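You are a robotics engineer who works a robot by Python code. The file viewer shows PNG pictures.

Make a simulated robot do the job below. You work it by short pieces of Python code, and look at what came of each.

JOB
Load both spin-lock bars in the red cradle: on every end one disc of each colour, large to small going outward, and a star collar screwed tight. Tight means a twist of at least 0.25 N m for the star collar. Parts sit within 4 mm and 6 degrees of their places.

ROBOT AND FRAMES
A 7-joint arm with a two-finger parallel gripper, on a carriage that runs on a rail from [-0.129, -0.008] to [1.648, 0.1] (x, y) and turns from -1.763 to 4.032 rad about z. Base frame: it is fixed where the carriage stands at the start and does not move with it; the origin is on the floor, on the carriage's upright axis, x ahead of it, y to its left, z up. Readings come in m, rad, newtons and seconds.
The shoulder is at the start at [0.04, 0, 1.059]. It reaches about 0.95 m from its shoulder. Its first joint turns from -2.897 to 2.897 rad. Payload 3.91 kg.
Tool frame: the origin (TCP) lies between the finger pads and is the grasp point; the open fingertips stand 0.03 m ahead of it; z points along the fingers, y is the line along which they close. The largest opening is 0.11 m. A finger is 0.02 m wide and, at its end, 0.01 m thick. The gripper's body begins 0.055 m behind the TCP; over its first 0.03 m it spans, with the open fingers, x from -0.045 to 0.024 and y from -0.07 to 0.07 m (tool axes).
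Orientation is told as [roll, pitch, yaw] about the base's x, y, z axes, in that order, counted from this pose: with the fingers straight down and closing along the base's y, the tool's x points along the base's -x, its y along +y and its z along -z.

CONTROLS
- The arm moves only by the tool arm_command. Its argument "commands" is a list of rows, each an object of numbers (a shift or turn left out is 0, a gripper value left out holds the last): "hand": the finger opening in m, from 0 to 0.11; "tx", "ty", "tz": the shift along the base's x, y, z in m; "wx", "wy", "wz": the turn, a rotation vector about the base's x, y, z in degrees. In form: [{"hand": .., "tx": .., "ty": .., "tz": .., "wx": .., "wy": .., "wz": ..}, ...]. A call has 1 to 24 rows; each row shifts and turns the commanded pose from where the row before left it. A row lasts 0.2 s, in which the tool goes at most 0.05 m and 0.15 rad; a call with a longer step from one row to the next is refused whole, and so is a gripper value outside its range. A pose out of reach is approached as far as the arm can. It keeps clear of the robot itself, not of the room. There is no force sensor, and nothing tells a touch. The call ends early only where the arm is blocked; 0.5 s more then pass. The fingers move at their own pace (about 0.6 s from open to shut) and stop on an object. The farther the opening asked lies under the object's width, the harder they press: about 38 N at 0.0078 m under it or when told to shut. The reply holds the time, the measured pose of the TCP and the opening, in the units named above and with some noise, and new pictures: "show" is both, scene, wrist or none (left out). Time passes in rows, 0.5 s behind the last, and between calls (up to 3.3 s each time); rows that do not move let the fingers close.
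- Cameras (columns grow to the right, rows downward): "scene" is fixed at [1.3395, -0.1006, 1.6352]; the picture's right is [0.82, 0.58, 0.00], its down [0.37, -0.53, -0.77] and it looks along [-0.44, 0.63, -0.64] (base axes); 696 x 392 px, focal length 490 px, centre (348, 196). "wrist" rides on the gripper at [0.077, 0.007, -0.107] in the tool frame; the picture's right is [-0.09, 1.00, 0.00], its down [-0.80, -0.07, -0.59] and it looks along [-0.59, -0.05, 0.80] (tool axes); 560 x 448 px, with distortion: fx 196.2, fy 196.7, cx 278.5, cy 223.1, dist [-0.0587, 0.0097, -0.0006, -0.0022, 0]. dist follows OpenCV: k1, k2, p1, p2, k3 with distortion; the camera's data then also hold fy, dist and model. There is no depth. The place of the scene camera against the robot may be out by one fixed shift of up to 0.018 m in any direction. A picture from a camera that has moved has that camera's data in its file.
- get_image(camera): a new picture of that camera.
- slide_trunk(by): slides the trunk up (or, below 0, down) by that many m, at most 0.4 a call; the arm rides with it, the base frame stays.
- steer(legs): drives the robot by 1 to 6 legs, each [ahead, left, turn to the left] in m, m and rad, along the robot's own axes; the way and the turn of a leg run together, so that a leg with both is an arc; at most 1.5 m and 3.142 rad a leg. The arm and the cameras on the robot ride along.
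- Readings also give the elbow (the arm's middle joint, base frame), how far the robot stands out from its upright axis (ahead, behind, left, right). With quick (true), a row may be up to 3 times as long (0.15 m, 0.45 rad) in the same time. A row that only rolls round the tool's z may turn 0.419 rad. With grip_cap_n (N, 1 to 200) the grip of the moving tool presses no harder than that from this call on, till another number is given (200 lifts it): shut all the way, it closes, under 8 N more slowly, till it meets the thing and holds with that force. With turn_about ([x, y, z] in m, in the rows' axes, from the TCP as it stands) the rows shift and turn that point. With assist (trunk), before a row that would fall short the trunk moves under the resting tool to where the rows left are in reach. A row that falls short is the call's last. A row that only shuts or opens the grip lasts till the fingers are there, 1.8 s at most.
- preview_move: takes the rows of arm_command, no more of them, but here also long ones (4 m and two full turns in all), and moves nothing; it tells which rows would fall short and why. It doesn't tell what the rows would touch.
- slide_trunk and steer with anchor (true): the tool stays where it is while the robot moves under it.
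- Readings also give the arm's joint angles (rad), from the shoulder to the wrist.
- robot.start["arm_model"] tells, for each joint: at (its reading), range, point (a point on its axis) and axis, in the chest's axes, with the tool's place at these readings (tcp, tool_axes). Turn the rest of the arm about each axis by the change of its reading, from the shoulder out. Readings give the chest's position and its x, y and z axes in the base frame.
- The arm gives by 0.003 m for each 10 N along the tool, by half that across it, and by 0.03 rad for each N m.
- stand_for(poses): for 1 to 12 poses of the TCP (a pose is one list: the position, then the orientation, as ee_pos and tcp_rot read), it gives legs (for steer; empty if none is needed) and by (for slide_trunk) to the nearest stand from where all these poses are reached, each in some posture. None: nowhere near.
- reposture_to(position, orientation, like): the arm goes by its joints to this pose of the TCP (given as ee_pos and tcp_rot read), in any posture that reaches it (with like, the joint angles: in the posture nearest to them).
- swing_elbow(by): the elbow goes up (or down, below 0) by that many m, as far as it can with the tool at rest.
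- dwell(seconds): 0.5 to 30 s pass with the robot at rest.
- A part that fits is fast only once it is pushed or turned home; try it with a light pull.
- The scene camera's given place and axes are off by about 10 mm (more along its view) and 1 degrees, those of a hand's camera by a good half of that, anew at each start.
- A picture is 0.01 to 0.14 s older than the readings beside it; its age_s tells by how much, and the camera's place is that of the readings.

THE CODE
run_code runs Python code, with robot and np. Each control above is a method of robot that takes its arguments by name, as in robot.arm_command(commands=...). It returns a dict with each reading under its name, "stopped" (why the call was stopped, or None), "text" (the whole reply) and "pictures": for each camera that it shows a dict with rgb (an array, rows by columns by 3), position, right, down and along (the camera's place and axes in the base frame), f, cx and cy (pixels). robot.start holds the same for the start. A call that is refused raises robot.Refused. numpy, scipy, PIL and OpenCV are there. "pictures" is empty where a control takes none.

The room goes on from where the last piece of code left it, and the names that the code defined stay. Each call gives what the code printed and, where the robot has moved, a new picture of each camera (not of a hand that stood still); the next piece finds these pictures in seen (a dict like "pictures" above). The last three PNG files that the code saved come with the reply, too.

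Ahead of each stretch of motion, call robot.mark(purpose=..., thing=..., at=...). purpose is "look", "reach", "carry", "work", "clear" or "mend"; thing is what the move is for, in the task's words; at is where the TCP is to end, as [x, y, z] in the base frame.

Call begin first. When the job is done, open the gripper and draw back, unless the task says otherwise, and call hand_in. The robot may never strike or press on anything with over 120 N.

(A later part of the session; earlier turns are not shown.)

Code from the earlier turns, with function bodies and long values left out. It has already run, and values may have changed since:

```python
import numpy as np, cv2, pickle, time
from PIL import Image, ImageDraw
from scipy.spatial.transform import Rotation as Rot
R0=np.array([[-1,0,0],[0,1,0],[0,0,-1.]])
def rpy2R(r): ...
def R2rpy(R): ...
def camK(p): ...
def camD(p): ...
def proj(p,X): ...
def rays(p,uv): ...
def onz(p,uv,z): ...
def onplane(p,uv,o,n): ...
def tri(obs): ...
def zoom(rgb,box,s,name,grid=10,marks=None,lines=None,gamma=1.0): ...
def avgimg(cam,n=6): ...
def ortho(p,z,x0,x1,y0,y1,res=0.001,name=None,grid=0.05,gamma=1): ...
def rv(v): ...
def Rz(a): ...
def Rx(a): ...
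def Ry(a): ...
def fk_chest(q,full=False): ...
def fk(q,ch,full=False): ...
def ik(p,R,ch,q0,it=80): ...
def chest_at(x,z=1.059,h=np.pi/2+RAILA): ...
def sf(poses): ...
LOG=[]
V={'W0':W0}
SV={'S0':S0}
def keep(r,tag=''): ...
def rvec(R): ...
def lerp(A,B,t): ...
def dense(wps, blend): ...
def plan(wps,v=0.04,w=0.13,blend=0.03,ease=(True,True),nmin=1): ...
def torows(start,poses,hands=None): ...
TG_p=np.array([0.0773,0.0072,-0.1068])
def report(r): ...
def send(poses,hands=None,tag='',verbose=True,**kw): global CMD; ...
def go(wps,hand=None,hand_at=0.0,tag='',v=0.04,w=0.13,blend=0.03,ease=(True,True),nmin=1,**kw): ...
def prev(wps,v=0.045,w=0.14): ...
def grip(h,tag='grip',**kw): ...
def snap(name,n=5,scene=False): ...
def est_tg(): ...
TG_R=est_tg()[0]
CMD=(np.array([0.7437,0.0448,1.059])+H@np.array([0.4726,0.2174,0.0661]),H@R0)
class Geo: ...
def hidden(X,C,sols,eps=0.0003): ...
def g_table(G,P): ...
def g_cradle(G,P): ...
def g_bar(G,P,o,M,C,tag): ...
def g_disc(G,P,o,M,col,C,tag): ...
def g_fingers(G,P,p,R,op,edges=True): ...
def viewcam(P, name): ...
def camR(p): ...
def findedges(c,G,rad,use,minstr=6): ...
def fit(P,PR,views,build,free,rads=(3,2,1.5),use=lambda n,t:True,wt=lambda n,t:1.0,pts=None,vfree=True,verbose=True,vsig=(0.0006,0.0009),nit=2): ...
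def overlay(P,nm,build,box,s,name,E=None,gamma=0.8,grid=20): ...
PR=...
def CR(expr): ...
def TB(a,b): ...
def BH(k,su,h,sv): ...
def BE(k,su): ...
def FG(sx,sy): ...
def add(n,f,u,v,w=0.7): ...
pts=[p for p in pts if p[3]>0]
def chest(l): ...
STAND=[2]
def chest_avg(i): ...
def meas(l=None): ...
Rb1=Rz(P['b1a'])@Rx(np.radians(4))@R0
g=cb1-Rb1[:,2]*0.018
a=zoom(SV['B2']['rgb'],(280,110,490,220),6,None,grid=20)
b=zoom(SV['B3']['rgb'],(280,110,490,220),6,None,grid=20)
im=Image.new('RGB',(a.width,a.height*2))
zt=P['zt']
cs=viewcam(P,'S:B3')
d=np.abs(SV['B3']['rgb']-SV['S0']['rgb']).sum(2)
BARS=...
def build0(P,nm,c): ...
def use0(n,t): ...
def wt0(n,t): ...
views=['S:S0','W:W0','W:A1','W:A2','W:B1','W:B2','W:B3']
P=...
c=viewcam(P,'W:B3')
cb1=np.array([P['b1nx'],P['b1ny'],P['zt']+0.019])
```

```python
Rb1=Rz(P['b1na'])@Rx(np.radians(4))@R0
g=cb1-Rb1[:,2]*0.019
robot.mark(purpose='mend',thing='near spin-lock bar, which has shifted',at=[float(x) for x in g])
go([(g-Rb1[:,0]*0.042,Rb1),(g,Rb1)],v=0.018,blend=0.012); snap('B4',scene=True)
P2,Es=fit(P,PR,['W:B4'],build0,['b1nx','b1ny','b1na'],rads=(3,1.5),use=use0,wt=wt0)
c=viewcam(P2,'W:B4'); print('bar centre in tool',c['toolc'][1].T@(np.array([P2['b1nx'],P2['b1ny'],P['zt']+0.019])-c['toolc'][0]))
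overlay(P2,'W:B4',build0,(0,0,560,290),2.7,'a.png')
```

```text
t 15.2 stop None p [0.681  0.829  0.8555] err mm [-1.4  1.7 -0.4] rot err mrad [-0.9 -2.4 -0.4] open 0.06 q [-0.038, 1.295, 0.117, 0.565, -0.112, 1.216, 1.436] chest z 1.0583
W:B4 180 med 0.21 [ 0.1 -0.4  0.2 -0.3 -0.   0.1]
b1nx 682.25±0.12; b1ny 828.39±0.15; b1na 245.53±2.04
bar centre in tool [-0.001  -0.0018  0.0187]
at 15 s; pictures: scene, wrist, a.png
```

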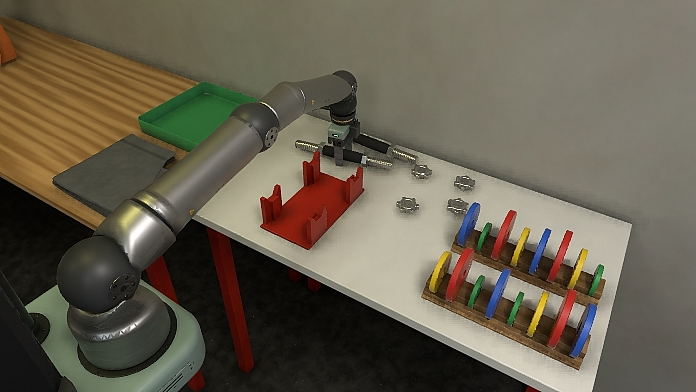

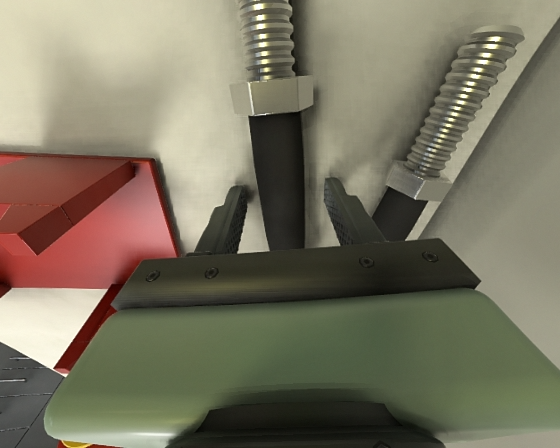

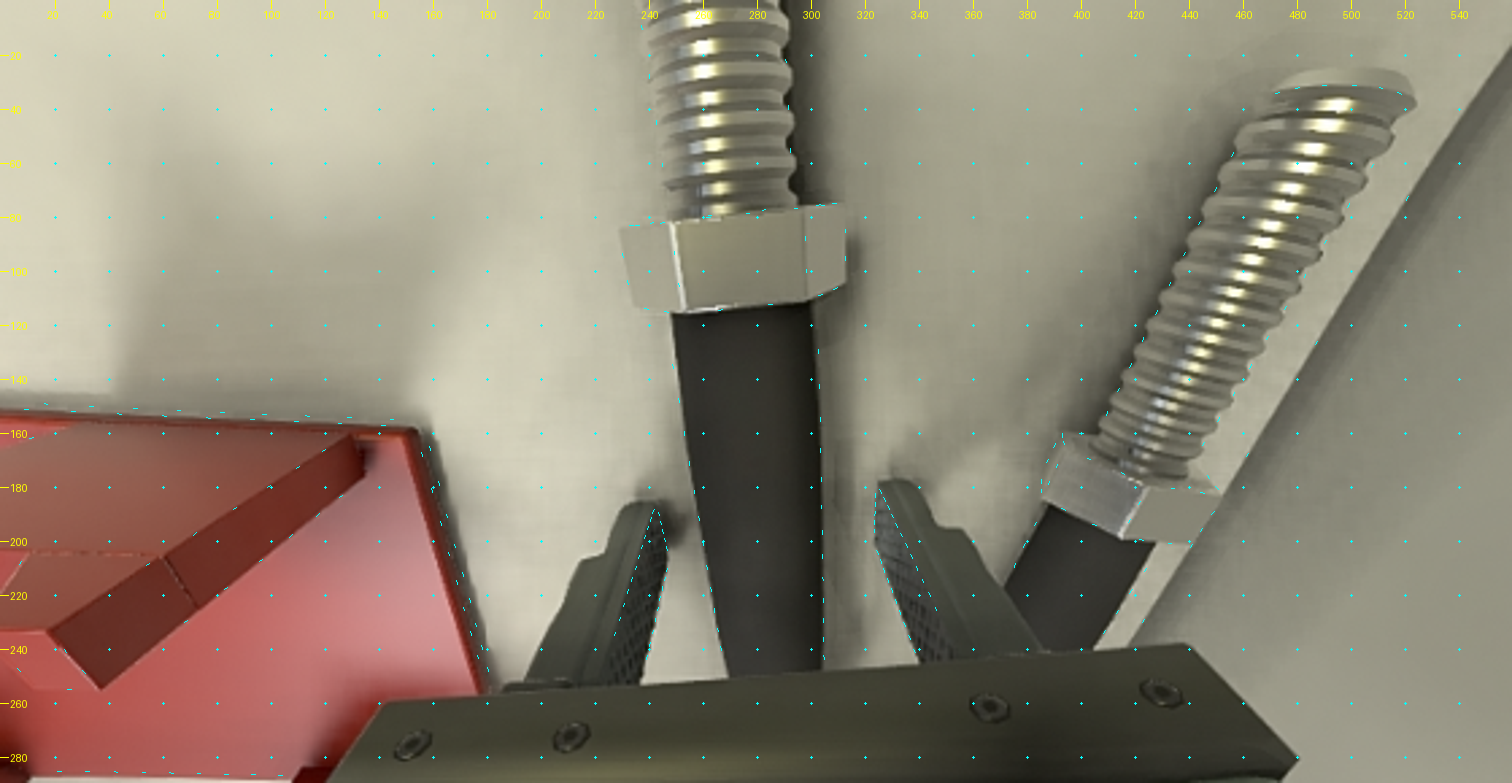

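```python
def slot(sv): return np.array([P['c_x'],P['c_y'],P['zt']+P['nh']+0.019])+Rz(P['c_a'])@[0,sv*P['sv'],0]
robot.mark(purpose='reach',thing='near spin-lock bar',at=[float(x) for x in CMD[0]])
grip(0.0); snap('B5')
Rp=Rz(P['c_a'])@Rx(np.radians(4))@R0; tp=slot(-1)-Rp[:,2]*0.019
robot.mark(purpose='carry',thing='near spin-lock bar to the front seat of the red cradle',at=[float(x) for x in tp])
g=CMD[0].copy()
go([(np.array([g[0]+0.002,g[1]-0.012,1.0]),CMD[1]),(np.array([tp[0],tp[1],1.0]),Rp),(tp+[0,0,0.045],Rp)],v=[0.03,0.04,0.03],blend=[0.05,0.035]); snap('B6',scene=True)
```

```text
t 15.8 stop None p [0.6808 0.8285 0.8558] err mm [-1.6  1.2 -0.1] rot err mrad [-4.7 -4.  -1.6] open 0.0306 q [-0.038, 1.302, 0.117, 0.55, -0.112, 1.229, 1.435] chest z 1.0583
t 19.0 stop None p [0.7526 0.5234 0.9663] err mm [ 1.3 -1.9 -1. ] rot err mrad [ 0.8 -1.5 -1.3] open 0.0305 q [0.119, 0.309, 0.098, 2.087, -0.042, 0.677, 1.527] chest z 1.0593
at 19 s; pictures: scene, wrist
```

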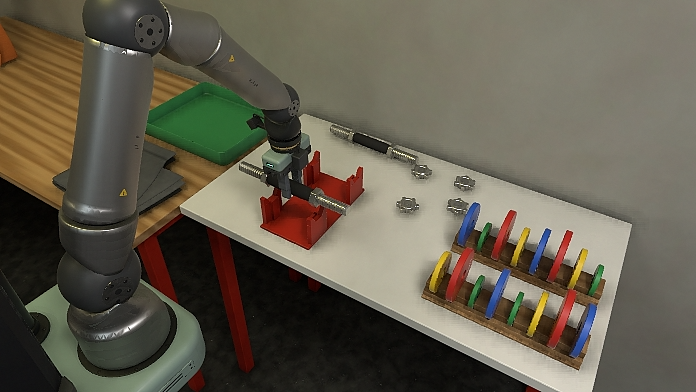

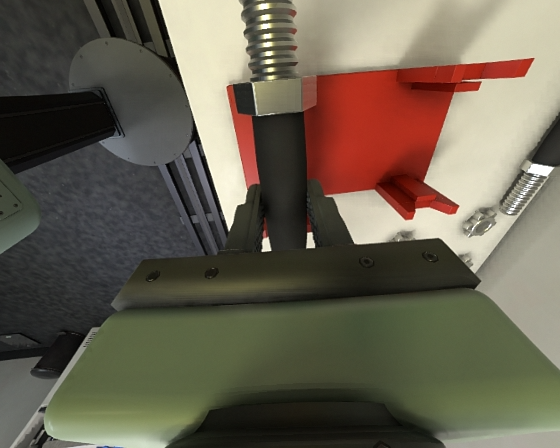

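```python
def barpose_held(P,k,tool,tilt):
    p,R=tool; M=R@rv([P[k+'r0'],P[k+'r1'],P[k+'r2']])@(Rx(np.radians(tilt))@R0).T
    return p+R@np.array([P[k+'0'],P[k+'1'],P[k+'2']]),M
HELD={}
def toolof(P,k): return viewcam(P,'W:'+k)['toolc']
def build0(P,nm,c):
    G=Geo(); g_table(G,P); g_cradle(G,P); k=nm[2:]
    for b in BARS.get(k,('b1n','b2')):
        if b[0]=='b': g_bar(G,P,np.array([P[b+'x'],P[b+'y'],P['zt']+P['af']/2]),Rz(P[b+'a']),c['position'],b)
        else:
            o=np.array([P['c_x'],P['c_y'],P['zt']+P['nh']+P['af']/2])+Rz(P['c_a'])@[P[b+'u'],(-1 if b=='sF' else 1)*P['sv']+P[b+'v'],P[b+'z']]
            g_bar(G,P,o,Rz(P['c_a']+P[b+'a'])@Ry(P[b+'p'])@Rx(P[b+'r']),c['position'],'b'+b)
    if k in HELD: g_bar(G,P,*barpose_held(P,HELD[k][0],toolof(P,k),HELD[k][1]),c['position'],'bh')
    if c['toolc'] is not None: g_fingers(G,P,*c['toolc'],c['opening'],edges=c['opening']>0.04)
    return G
def addheld(k,z):
    d={k+'0':(0,.005),k+'1':(0,.001),k+'2':(z,.005),k+'r0':(0,.05),k+'r1':(0,.03),k+'r2':(0,.01)}; PR.update(d); P.update({a:b[0] for a,b in d.items()}); return list(d)
def wt0(n,t): return 0.2 if (t[0]=='b' and t[-1]=='t') else {'crbase':0.1,'tab':0.5,'fback':0.6,'ftip':0.6}.get(t,1.0)
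fr=addheld('H1',0.019); HELD['B6']=('H1',4); BARS['B6']=('b2',); P['bl']=0.149; PR['bl']=(0.149,0.001); P['bu']=0.072;P['bv']=0.129;PR['bu']=(0.072,0.0005);PR['bv']=(0.129,0.0005)
P,Es=fit(P,PR,['W:B6'],build0,fr,rads=(4,2),use=use0,wt=wt0,verbose=False)
views=['S:S0','W:W0','W:A1','W:A2','W:B1','W:B2','W:B3','W:B4','W:B6']
P,Es=fit(P,PR,views,build0,PR.keys(),rads=(1.5,1.2),use=use0,wt=wt0,pts=[(a,b,c,0.3*d) for a,b,c,d in pts],vsig=(0.0005,0.0007))
o,M=barpose_held(P,'H1',toolof(P,'B6'),4); Mc=Rz(P['c_a']); print('bar rel slot',Mc.T@(o-slot(-1)),rvec(Mc.T@M))
overlay(P,'W:B6',build0,(180,0,560,270),4,'a.png'); overlay(P,'S:B6',build0,(225,140,375,260),9,'b.png')
```

```text
S:S0 606 med 0.18 
W:W0 334 med 0.17 [-0.1  0.2  0.1  0.2 -0.   0.2]
W:A1 47 med 0.22 [-0.   0.2  0.1  0.2  0.   0. ]
W:A2 354 med 0.15 [-0.4 -0.2 -0.1 -0.1  0.3  0.1]
W:B1 480 med 0.16 [ 0.3 -0.1 -0.2  0.  -0.   0.1]
W:B2 443 med 0.20 [ 0.1 -0.2  0.2 -0.2 -0.1 -0.2]
W:B3 177 med 0.18 [-0.   0.3 -0.3 -0.   0.   0.3]
W:B4 168 med 0.21 [ 0.  -0.2 -0.2  0.  -0.1 -0.3]
W:B6 304 med 0.20 [ 0.   0.   0.3 -0.5  0.2 -0.2]
ht0 -5.40±0.43; ht1 -5.95±0.15; ht2 1.83±0.74; hr0 -4.31±0.63; hr1 -3.11±1.14; hr2 5.63±0.75; st0 5.03±2.38; st1 -12.72±2.40; st2 8.61±2.66; sr0 9.88±1.19; sr1 -7.97±1.29; sr2 -2.77±1.17; sf -1.56±2.64; wf -1.58±1.08; wcx -290.72±202.34; wcy -208.91±267.50; zt 817.85±0.83; t_x 457.61±0.46; t_y 418.79±0.45; t_a 60.70±0.72; t_l 999.56±1.23; t_w 548.86±0.71; c_x 746.05±0.39; c_y 611.42±0.26; c_a 61.25±0.82; bu 72.08±0.40; bv 129.05±0.45; bt 4.02±1.44; pw 31.68±0.07; ph 85.60±0.25; nh 66.45±0.27; nb 11.58±0.10; nt 23.26±0.10; sv 85.05±0.10; pu0 60.60±0.09; pu1 71.94±0.09; lu 52.14±0.10; l1 58.57±0.16; lw 11.88±0.11; lh 69.56±0.26; h0 60.07±0.12; h1 73.91±0.14; hr 15.84±0.05; af 38.22±0.13; tr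 11.62±0.30; bl 148.99±0.99; b1x 735.74±0.44; b1y 823.71±0.36; b1a 268.66±2.00; b2x 718.72±0.45; b2y 924.06±0.46; b2a 11.40±2.24; fw 9.45±0.40; ft 10.00±1.00; tz 29.93±0.49; fo 0.49±0.16; b1nx 682.08±0.42; b1ny 828.59±0.34; b1na 246.51±1.60; H10 -1.15±0.41; H11 -0.02±0.11; H12 18.67±0.95; H1r0 -16.62±9.22; H1r1 0.08±5.70; H1r2 3.29±1.98
bar rel slot [ 0.0023 -0.0019  0.0447] [ 0.0169 -0.0011 -0.0053]
at 19 s; pictures: a.png, b.png
```

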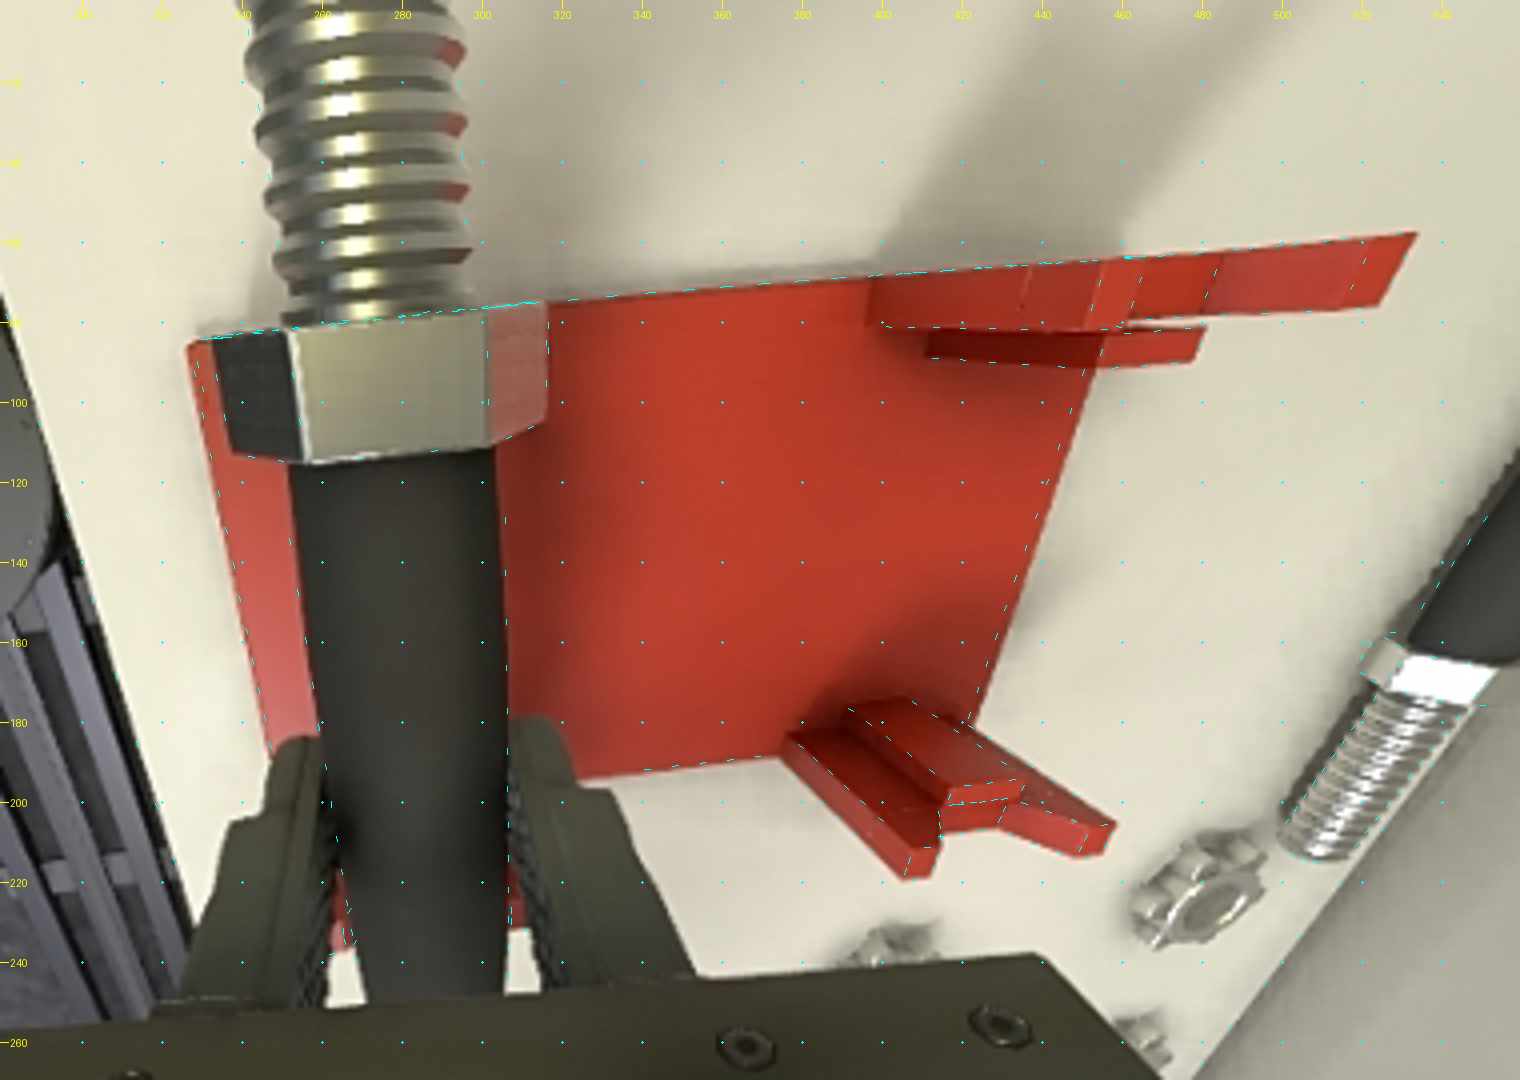

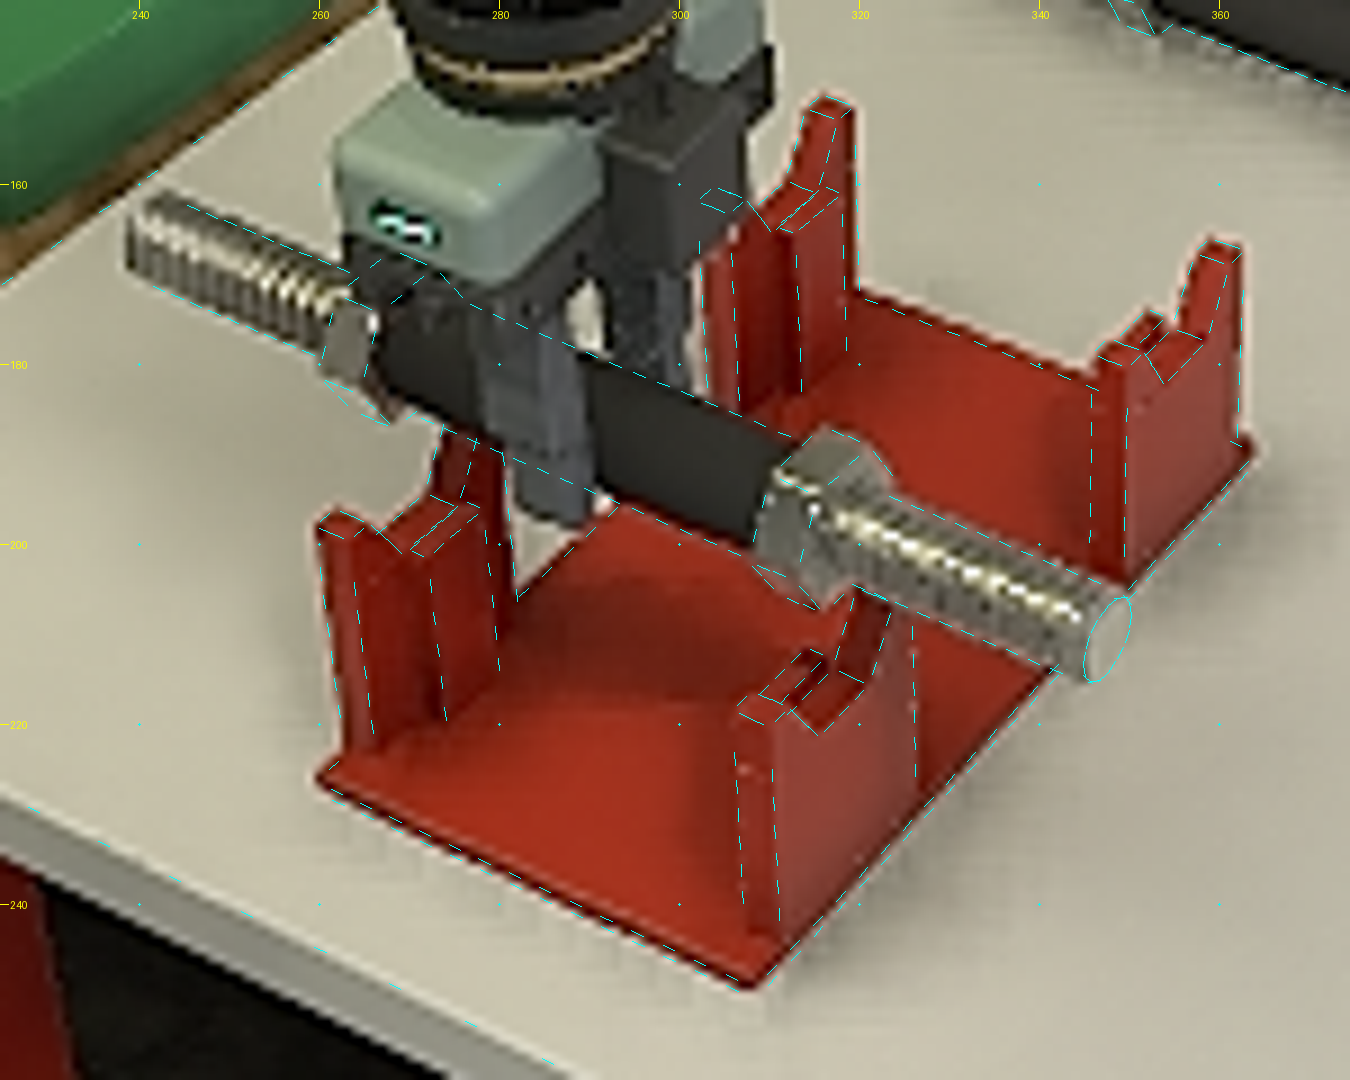

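```python
def corr(cur,tgt,base=None):
    # command that takes a frame riding on the tool from cur to tgt
    base=base or CMD; dR=tgt[1]@cur[1].T
    return (tgt[0]+dR@(base[0]-cur[0]),dR@base[1])
T=corr((o,M),(slot(-1)+[0,0,0.007],Mc@Rx(0.008)))
go([T],v=0.015); snap('B7'); HELD['B7']=('H1',4); BARS['B7']=('b2',)
P,Es=fit(P,PR,['W:B7'],build0,[],rads=(2,1.2),use=use0,wt=wt0,vsig=(0.0005,0.0007))
o,M=barpose_held(P,'H1',toolof(P,'B7'),4); print('bar rel slot',Mc.T@(o-slot(-1)),rvec(Mc.T@M))
overlay(P,'W:B7',build0,(180,0,560,270),4,'a.png')
```

```text
t 20.2 stop None p [0.7479 0.5282 0.9295] err mm [-1.   1.1 -0.1] rot err mrad [-4.7  0.9  1.7] open 0.0305 q [0.103, 0.394, 0.091, 2.089, -0.051, 0.604, 1.534] chest z 1.0593
W:B7 233 med 0.21 [ 0.6  0.1  0.1 -0.1  0.1 -0.5]

bar rel slot [-0.0016  0.003   0.0077] [0.003  0.0027 0.0027]
at 20 s; pictures: scene, wrist, a.png
```

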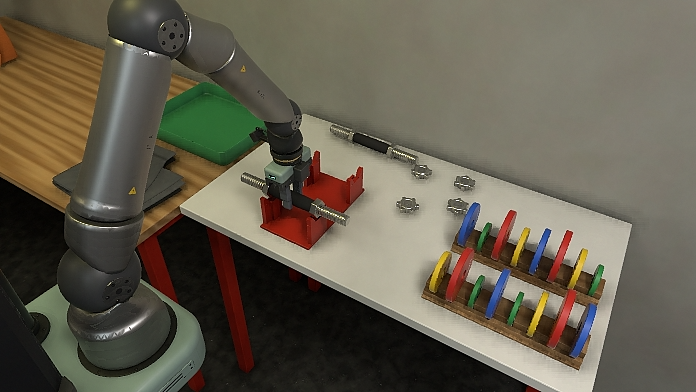

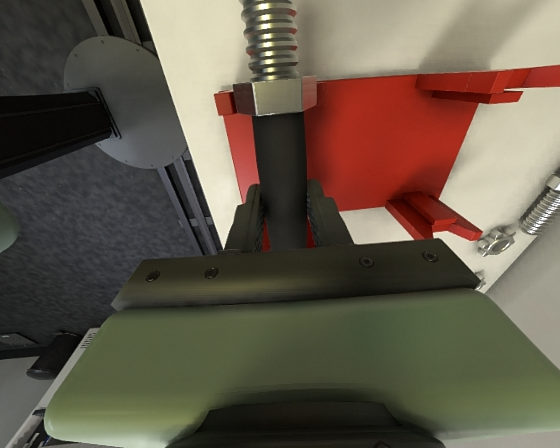

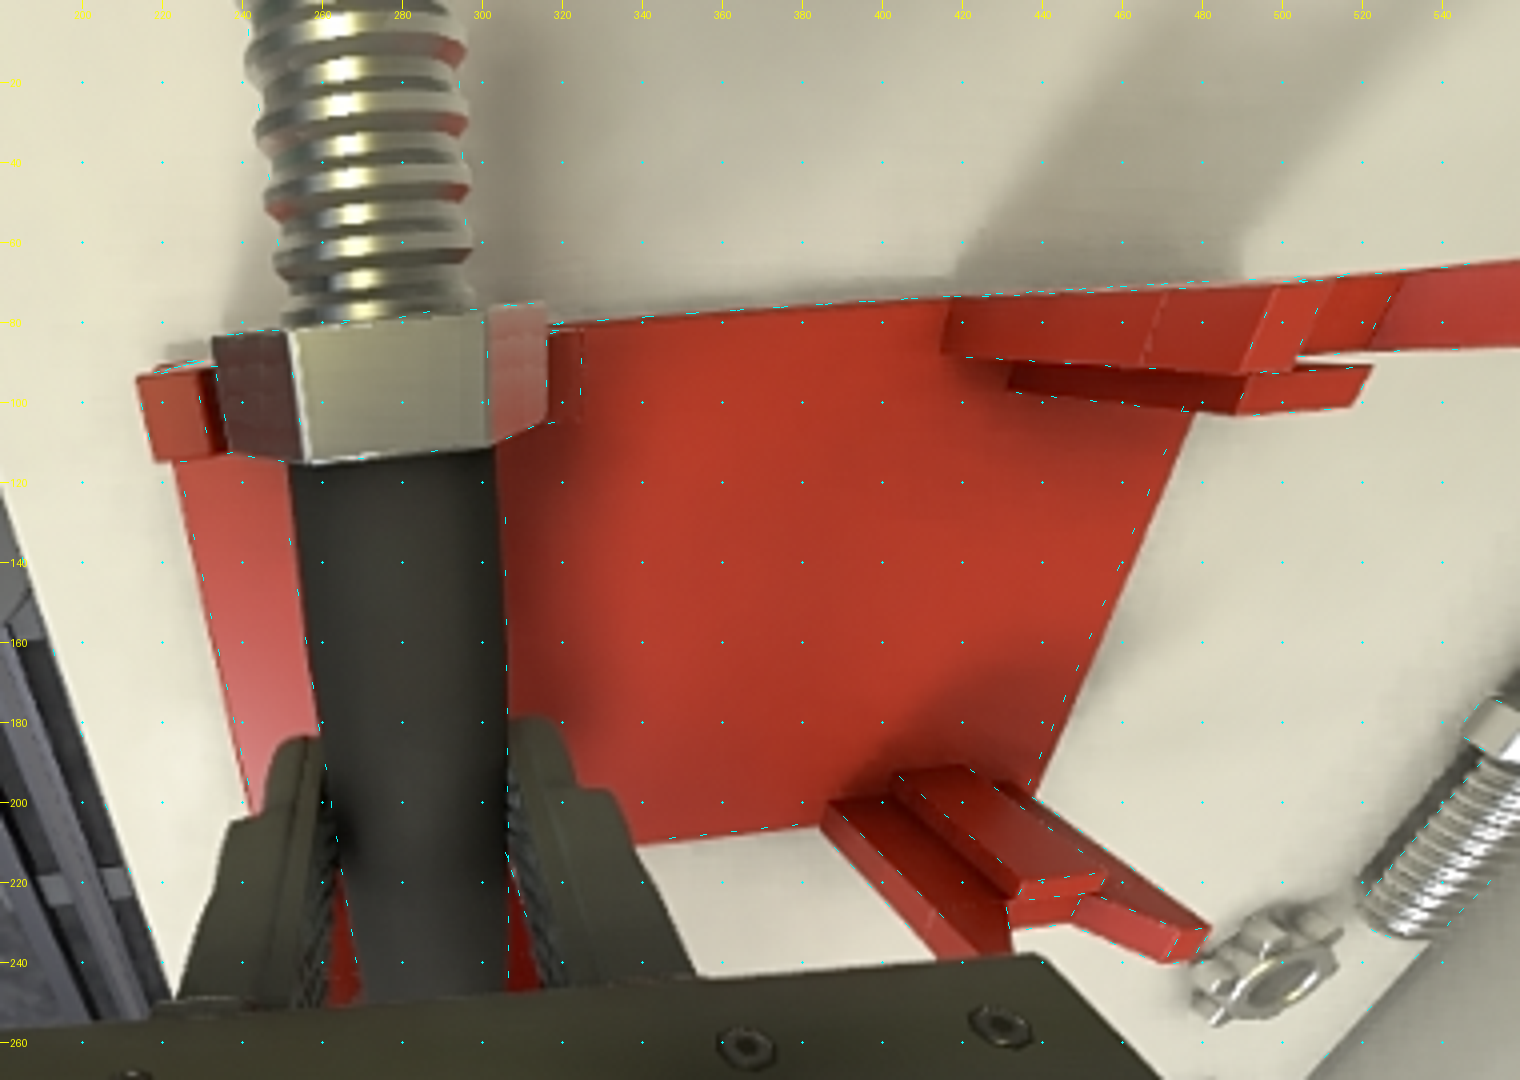

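```python
for i in range(3):
    r=keep(robot.dwell(seconds=0.5),'dwell'); LOG[-1]['cmd']=CMD; report(r)
for l in LOG[3:]:
    q=np.array(l['joint angles']); q2,e=ik(l['cmd'][0],l['cmd'][1],chest_avg(LOG.index(l) if False else len(LOG)-1),q)
    print(l['t'],q,np.round((q-q2)*1e3,1))
```

```text
t 20.7 stop None p [0.7478 0.5282 0.9295] err mm [-1.   1.1 -0.1] rot err mrad [-4.7  0.9  1.8] open 0.0305 q [0.103, 0.394, 0.091, 2.089, -0.051, 0.604, 1.534] chest z 1.0593
t 21.2 stop None p [0.7479 0.5282 0.9295] err mm [-1.   1.1 -0.1] rot err mrad [-4.7  0.9  1.7] open 0.0305 q [0.103, 0.394, 0.091, 2.089, -0.051, 0.604, 1.534] chest z 1.0593
t 21.7 stop None p [0.7479 0.5282 0.9295] err mm [-1.   1.1 -0.1] rot err mrad [-4.7  0.9  1.7] open 0.0305 q [0.103, 0.394, 0.091, 2.089, -0.051, 0.604, 1.534] chest z 1.0593
10.2 [ 0.061  0.52   0.346  1.468 -0.15   1.084  0.951] [ -4.1   3.2  -0.6 -10.4  -1.9  11.7   2.8]
12.2 [ 0.098  0.895  0.176  1.079 -0.099  0.972  1.36 ] [-0.9 -5.2  0.4  9.7  1.5 -6.6  4.1]
13.8 [ 0.047  1.248  0.133  0.661 -0.115  1.164  1.339] [-1.3 -4.7  2.1  0.6  0.1 -1.9 -3.9]
15.2 [-0.038  1.295  0.117  0.565 -0.112  1.216  1.436] [ -4.    6.4  -2.4 -14.8  -2.2   7.9   2.8]
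15.8 [-0.038  1.302  0.117  0.55  -0.112  1.229  1.435] [ -4.1  13.4  -2.5 -29.8  -2.   20.9   1.8]
19.0 [ 0.119  0.309  0.098  2.087 -0.042  0.677  1.527] [-0.4 -4.7 -1.4  9.9 -1.9 -6.1  2.2]
20.2 [ 0.103  0.394  0.091  2.089 -0.051  0.604  1.534] [-1.8  1.7  1.  -3.  -0.4  5.2  0.4]
20.7 [ 0.103  0.394  0.091  2.089 -0.051  0.604  1.534] [-1.8  1.7  1.  -3.  -0.4  5.2  0.4]
21.2 [ 0.103  0.394  0.091  2.089 -0.051  0.604  1.534] [-1.8  1.7  1.  -3.  -0.4  5.2  0.4]
21.7 [ 0.103  0.394  0.091  2.089 -0.051  0.604  1.534] [-1.8  1.7  1.  -3.  -0.4  5.2  0.4]
at 22 s; pictures: scene, wrist
```

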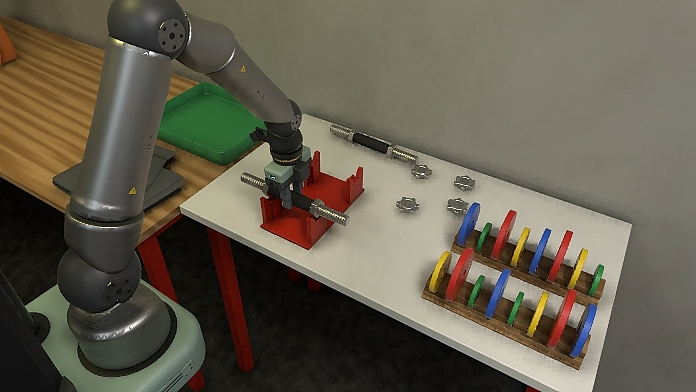

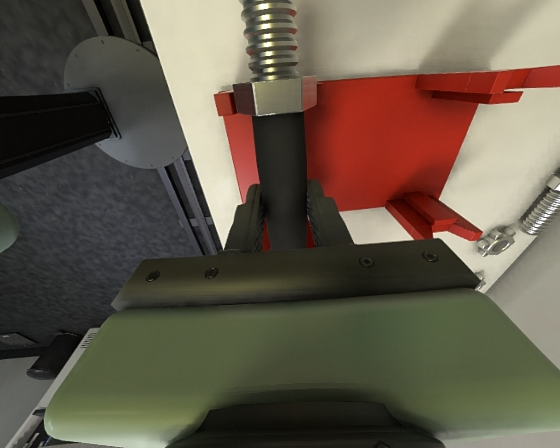

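```python
p0=CMD[0].copy(); R1=Rz(-0.002)@CMD[1]
send([(p0+[0.0009,-0.0012,-0.0012],R1),(p0+[0.0015,-0.0021,-0.003],R1),(p0+[0.0015,-0.0021,-0.0055],R1),(p0+[0.0015,-0.0021,-0.0078],R1)])
snap('B8',scene=True); HELD['B8']=('H1',4); BARS['B8']=('b2',)
P,Es=fit(P,PR,['W:B8'],build0,[],rads=(2,1.2),use=use0,wt=wt0,vsig=(0.0005,0.0007))
o,M=barpose_held(P,'H1',toolof(P,'B8'),4); print('bar rel slot',Mc.T@(o-slot(-1)),rvec(Mc.T@M))
overlay(P,'W:B8',build0,(180,0,560,270),4,'a.png'); overlay(P,'S:B8',build0,(225,140,375,260),9,'b.png')
```

```text
t 22.6 stop None p [0.7505 0.5263 0.922 ] err mm [0.1 1.2 0.2] rot err mrad [-6.3 -4.1  0. ] open 0.0305 q [0.101, 0.407, 0.084, 2.098, -0.056, 0.583, 1.539] chest z 1.0593
W:B8 217 med 0.24 [ 0.1 -0.1  0.2 -0.2  0.5  0.1]

bar rel slot [0.0005 0.0007 0.0002] [ 0.0011 -0.0019 -0.0004]
at 23 s; pictures: scene, wrist, a.png, b.png
```

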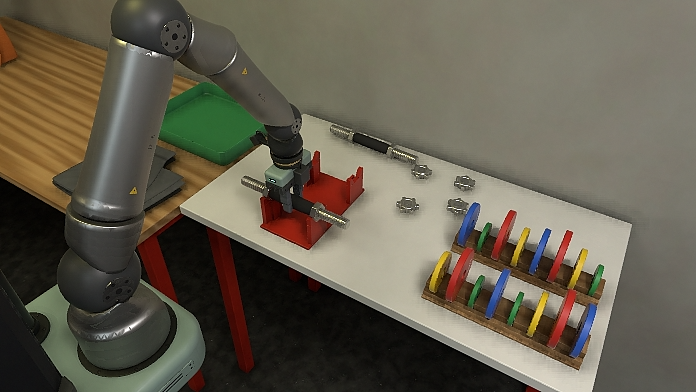

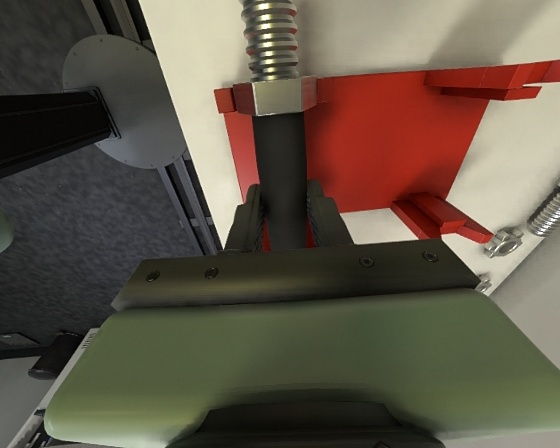

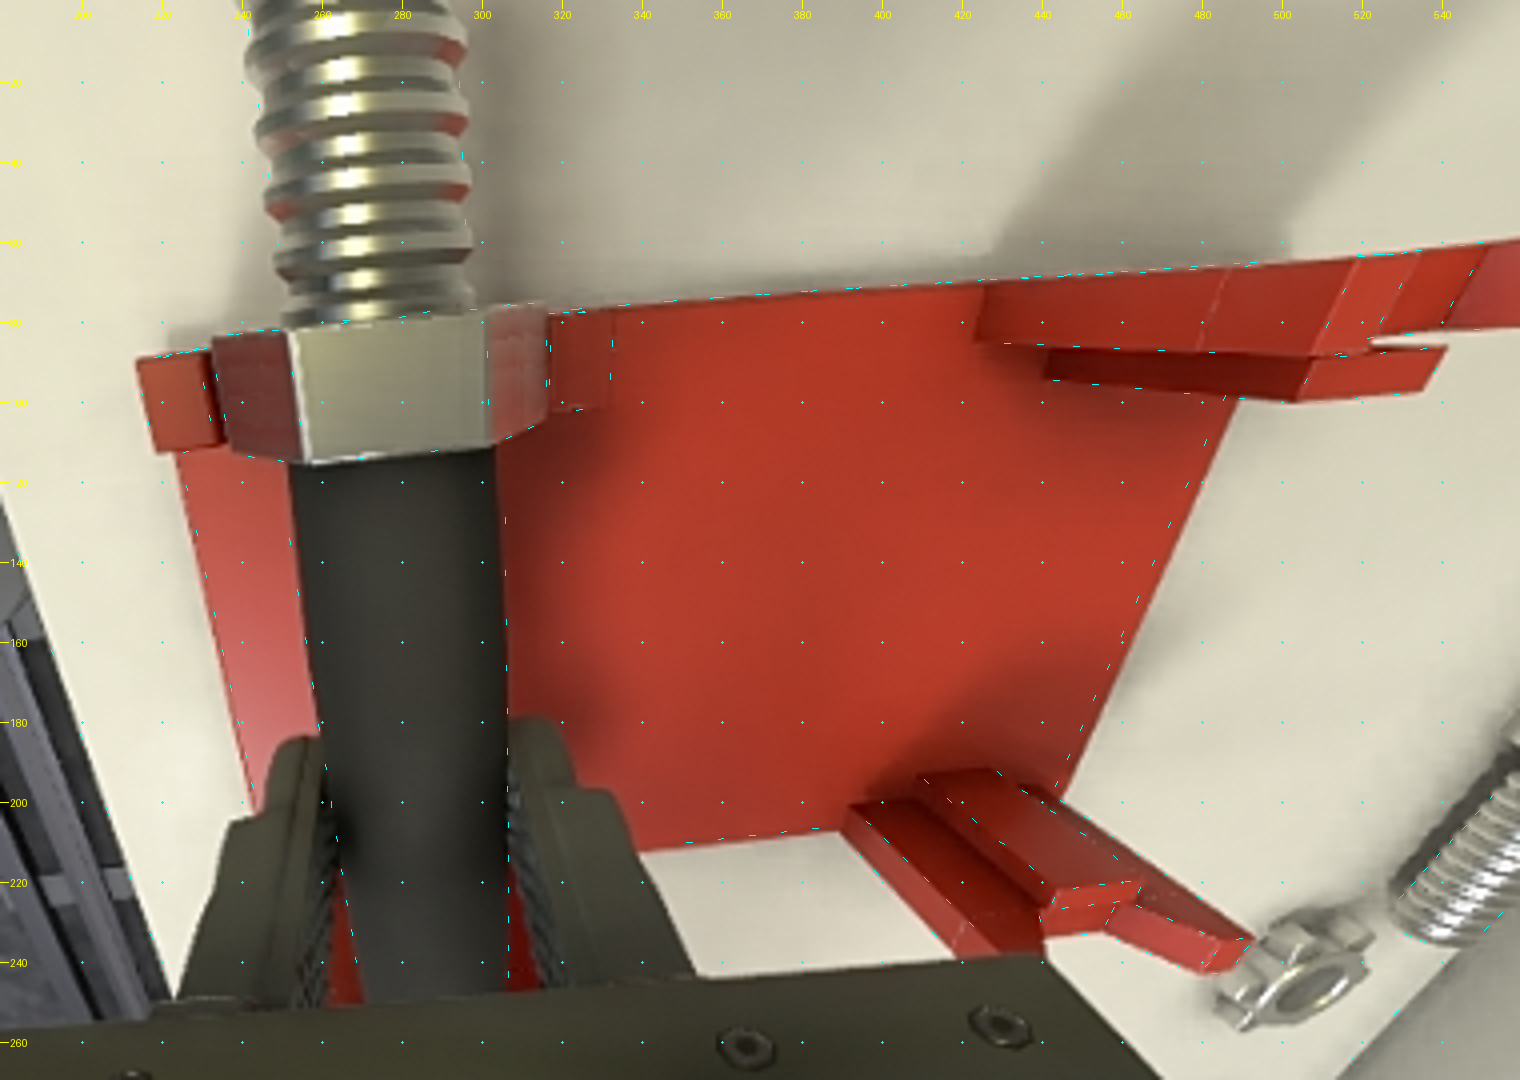

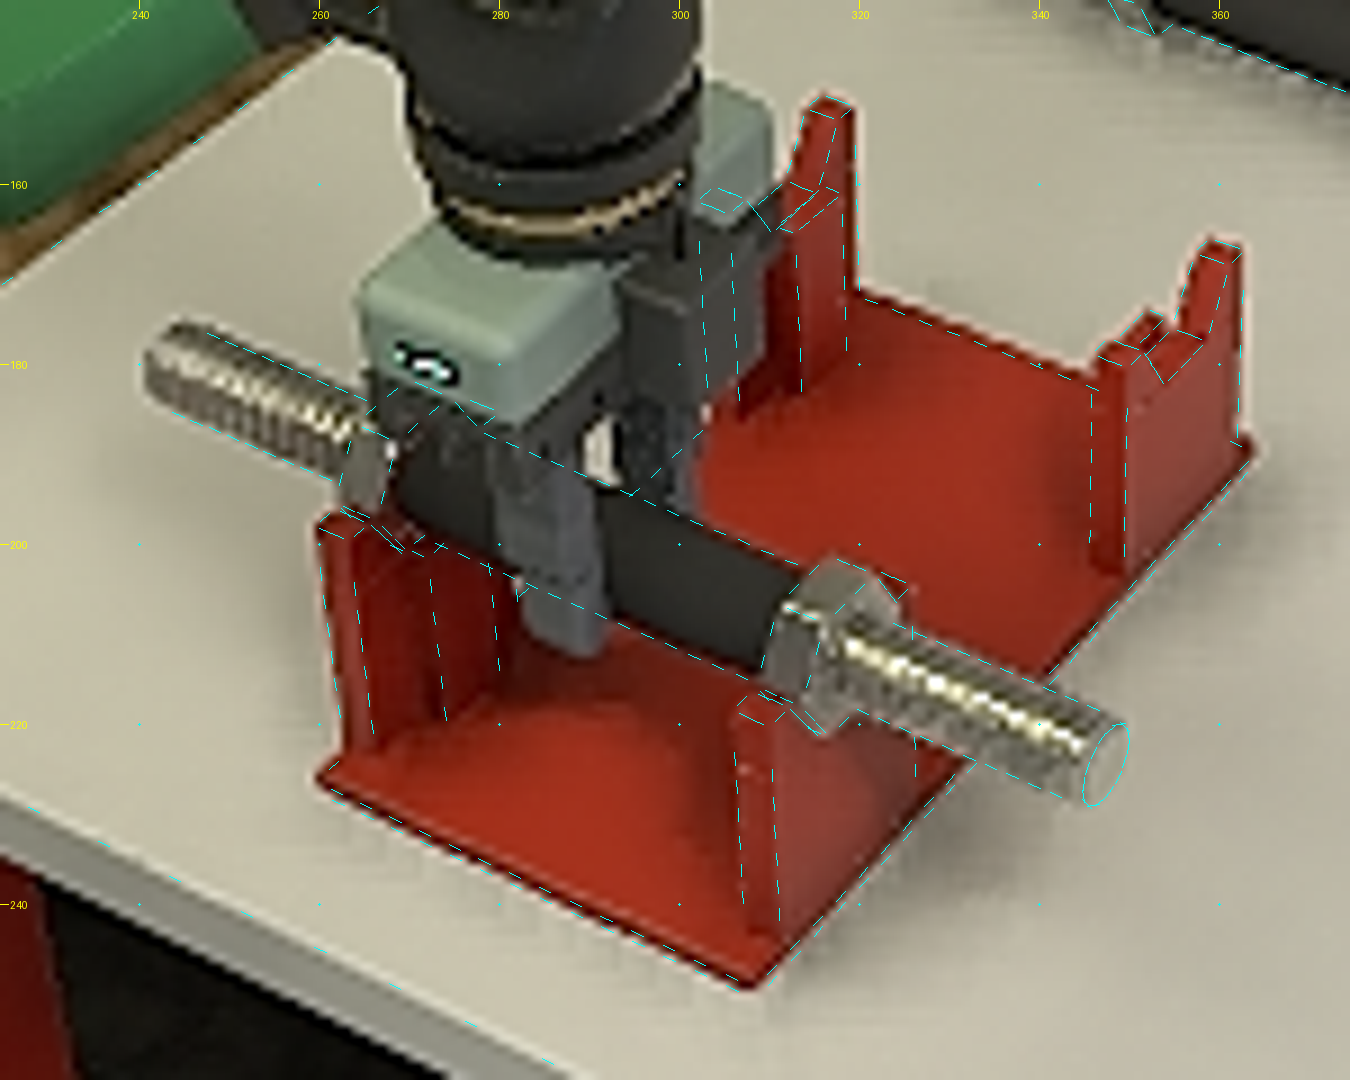

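```python
robot.mark(purpose='clear',thing='first spin-lock bar in the front seat',at=[float(x) for x in CMD[0]+[0,0,0.06]])
grip(0.046)
TB2=28
Rb2=Rz(P['b2a'])@Rx(np.radians(TB2))@R0; cb2=np.array([P['b2x'],P['b2y'],P['zt']+0.019])
robot.mark(purpose='reach',thing='far spin-lock bar',at=[float(x) for x in cb2-Rb2[:,2]*0.0245])
p0=CMD[0].copy()
go([(p0+[0,0,0.068],CMD[1]),(cb2-Rb2[:,2]*0.17,Rb2),(cb2-Rb2[:,2]*0.058,Rb2)],v=[0.03,0.045,0.028],blend=[0.035,0.06]); snap('C1',scene=True)
for b in ('sF','sB'):
    d={b+'u':(0,.002),b+'v':(0,.001),b+'z':(0,.0005),b+'a':(0,.008),b+'p':(0,.003),b+'r':(0,.01)}; PR.update(d); P.update({a:x[0] for a,x in d.items()})
BARS['C1']=('sF','b2')
P2,Es=fit(P,PR,['W:C1'],build0,['b2x','b2y','b2a'],rads=(3,1.5),use=use0,wt=wt0,vsig=(0.0005,0.0007))
c=viewcam(P2,'W:C1'); print('bar centre in tool',c['toolc'][1].T@(np.array([P2['b2x'],P2['b2y'],P['zt']+0.019])-c['toolc'][0]))
overlay(P2,'W:C1',build0,(0,0,560,290),2.7,'a.png'); overlay(P2,'S:C1',build0,(225,100,435,260),6,'b.png')
```

```text
t 23.3 stop None p [0.7501 0.5266 0.9207] err mm [-0.3  1.5 -1.1] rot err mrad [ 2.8  0.  -0.6] open 0.0458 q [0.103, 0.407, 0.084, 2.103, -0.052, 0.569, 1.534] chest z 1.0594
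t 26.8 stop None p [0.719  0.8965 0.8887] err mm [ 0.  -0.3  0.6] rot err mrad [-1.7 -1.1 -1.8] open 0.0458 q [-0.009, 1.189, 0.033, 0.754, -0.059, 0.712, 1.62] chest z 1.0595
W:C1 109 med 0.15 [ 0.2 -0.1 -0.1 -0.1 -0.   0.1]
b2x 718.83±0.33; b2y 924.06±0.31; b2a 9.40±2.38
bar centre in tool [0.0002 0.0002 0.0587]
at 27 s; pictures: scene, wrist, a.png, b.png
```

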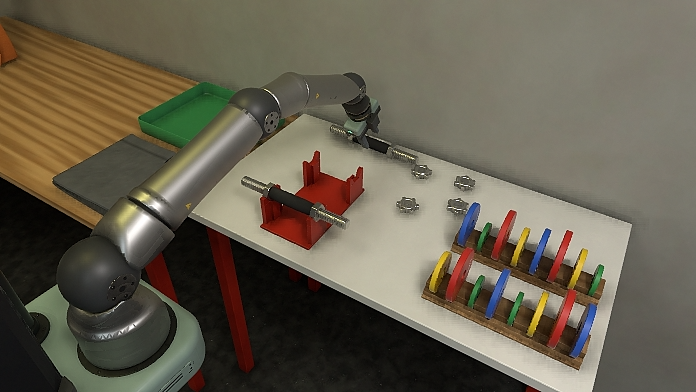

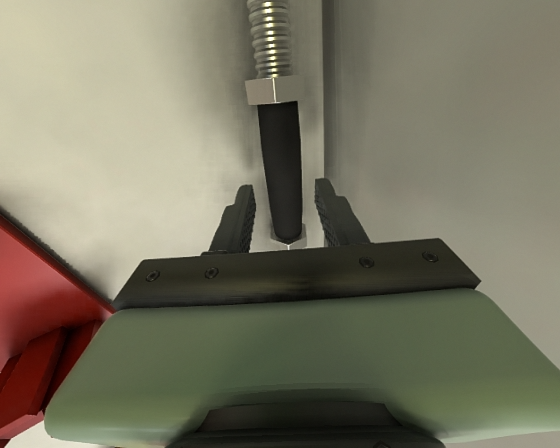

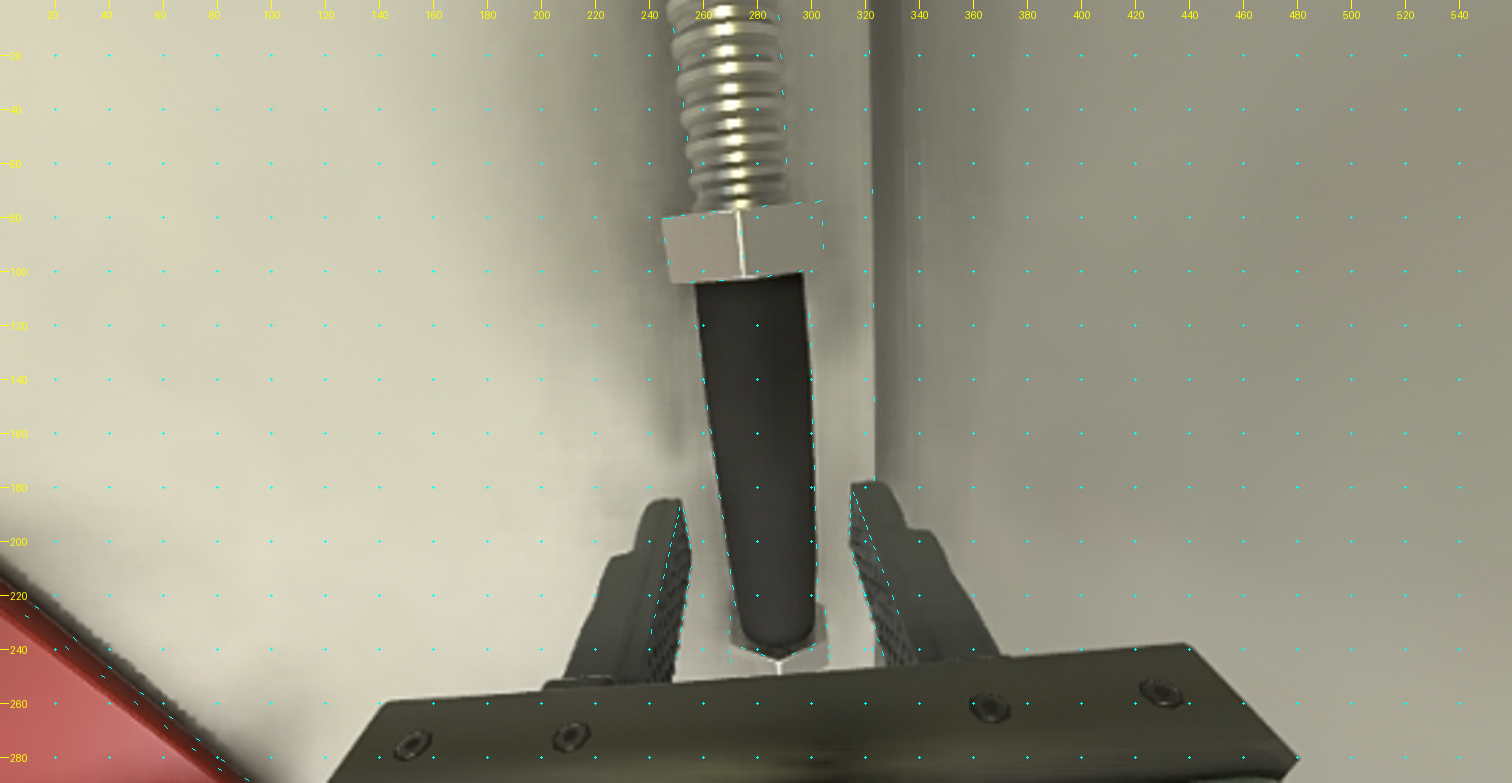

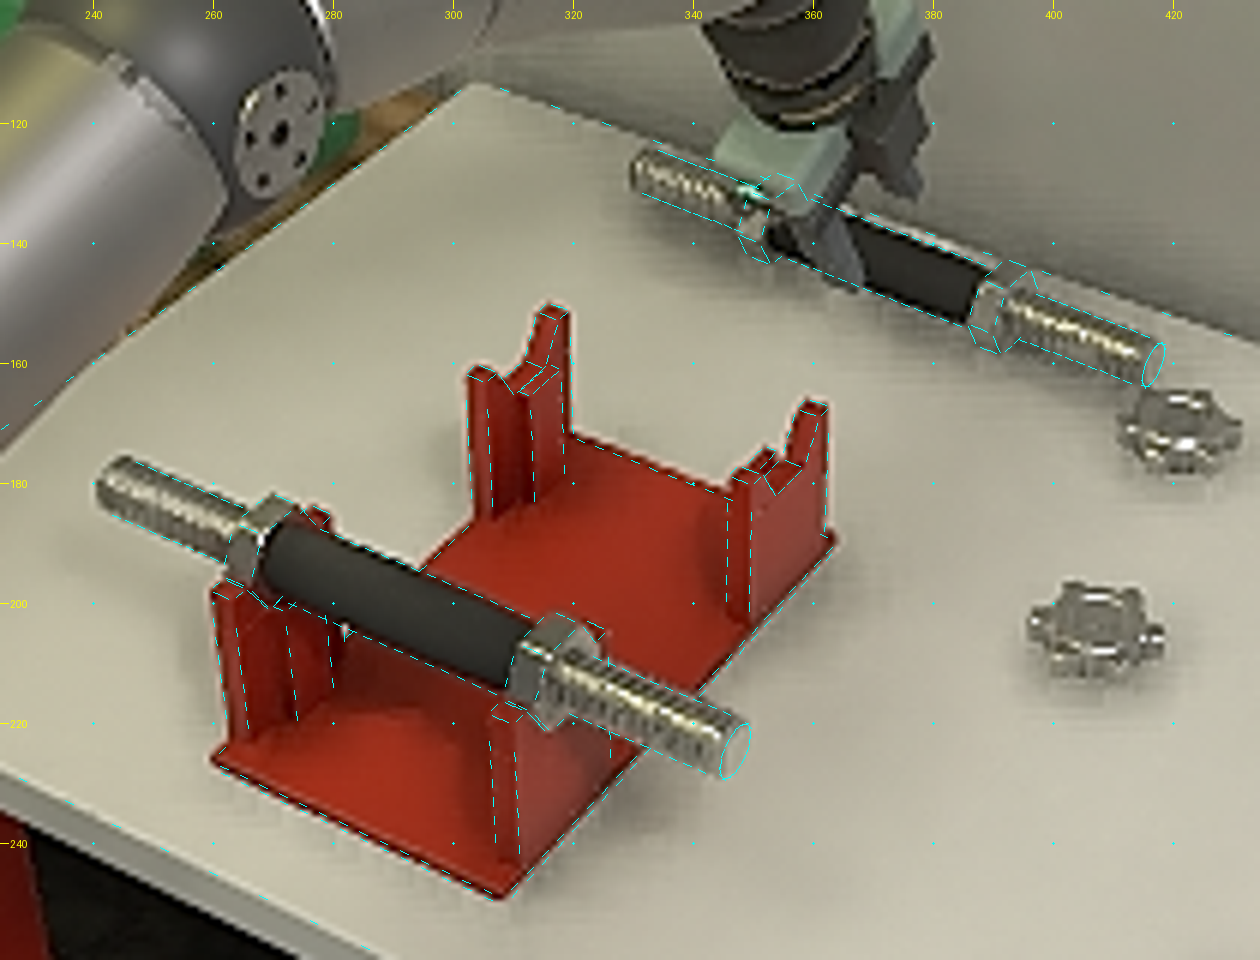

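```python
p0,R=CMD; z=R[:,2]
send([(p0+z*d,R) for d in (0.008,0.018,0.026,0.031,0.0337)],[0.038,None,None,None,None]); snap('C2'); BARS['C2']=('sF','b2')
P2,Es=fit(P,PR,['W:C2'],build0,['b2x','b2y','b2a'],rads=(3,1.5),use=use0,wt=wt0,vsig=(0.0005,0.0007))
c=viewcam(P2,'W:C2'); print('bar centre in tool',c['toolc'][1].T@(np.array([P2['b2x'],P2['b2y'],P['zt']+0.019])-c['toolc'][0]))
```

```text
t 27.9 stop None p [0.7173 0.9126 0.8596] err mm [-1.6 -0.1  1.3] rot err mrad [-2.8  0.4 -1.2] open 0.038 q [-0.014, 1.326, 0.033, 0.555, -0.054, 0.775, 1.614] chest z 1.0595
W:C2 56 med 0.20 [ 0.   0.1  0.   0.  -0.1 -0. ]
b2x 718.14±0.50; b2y 923.83±0.38; b2a 8.52±2.52
bar centre in tool [-0.001  -0.0008  0.0253]
at 28 s; pictures: scene, wrist
```

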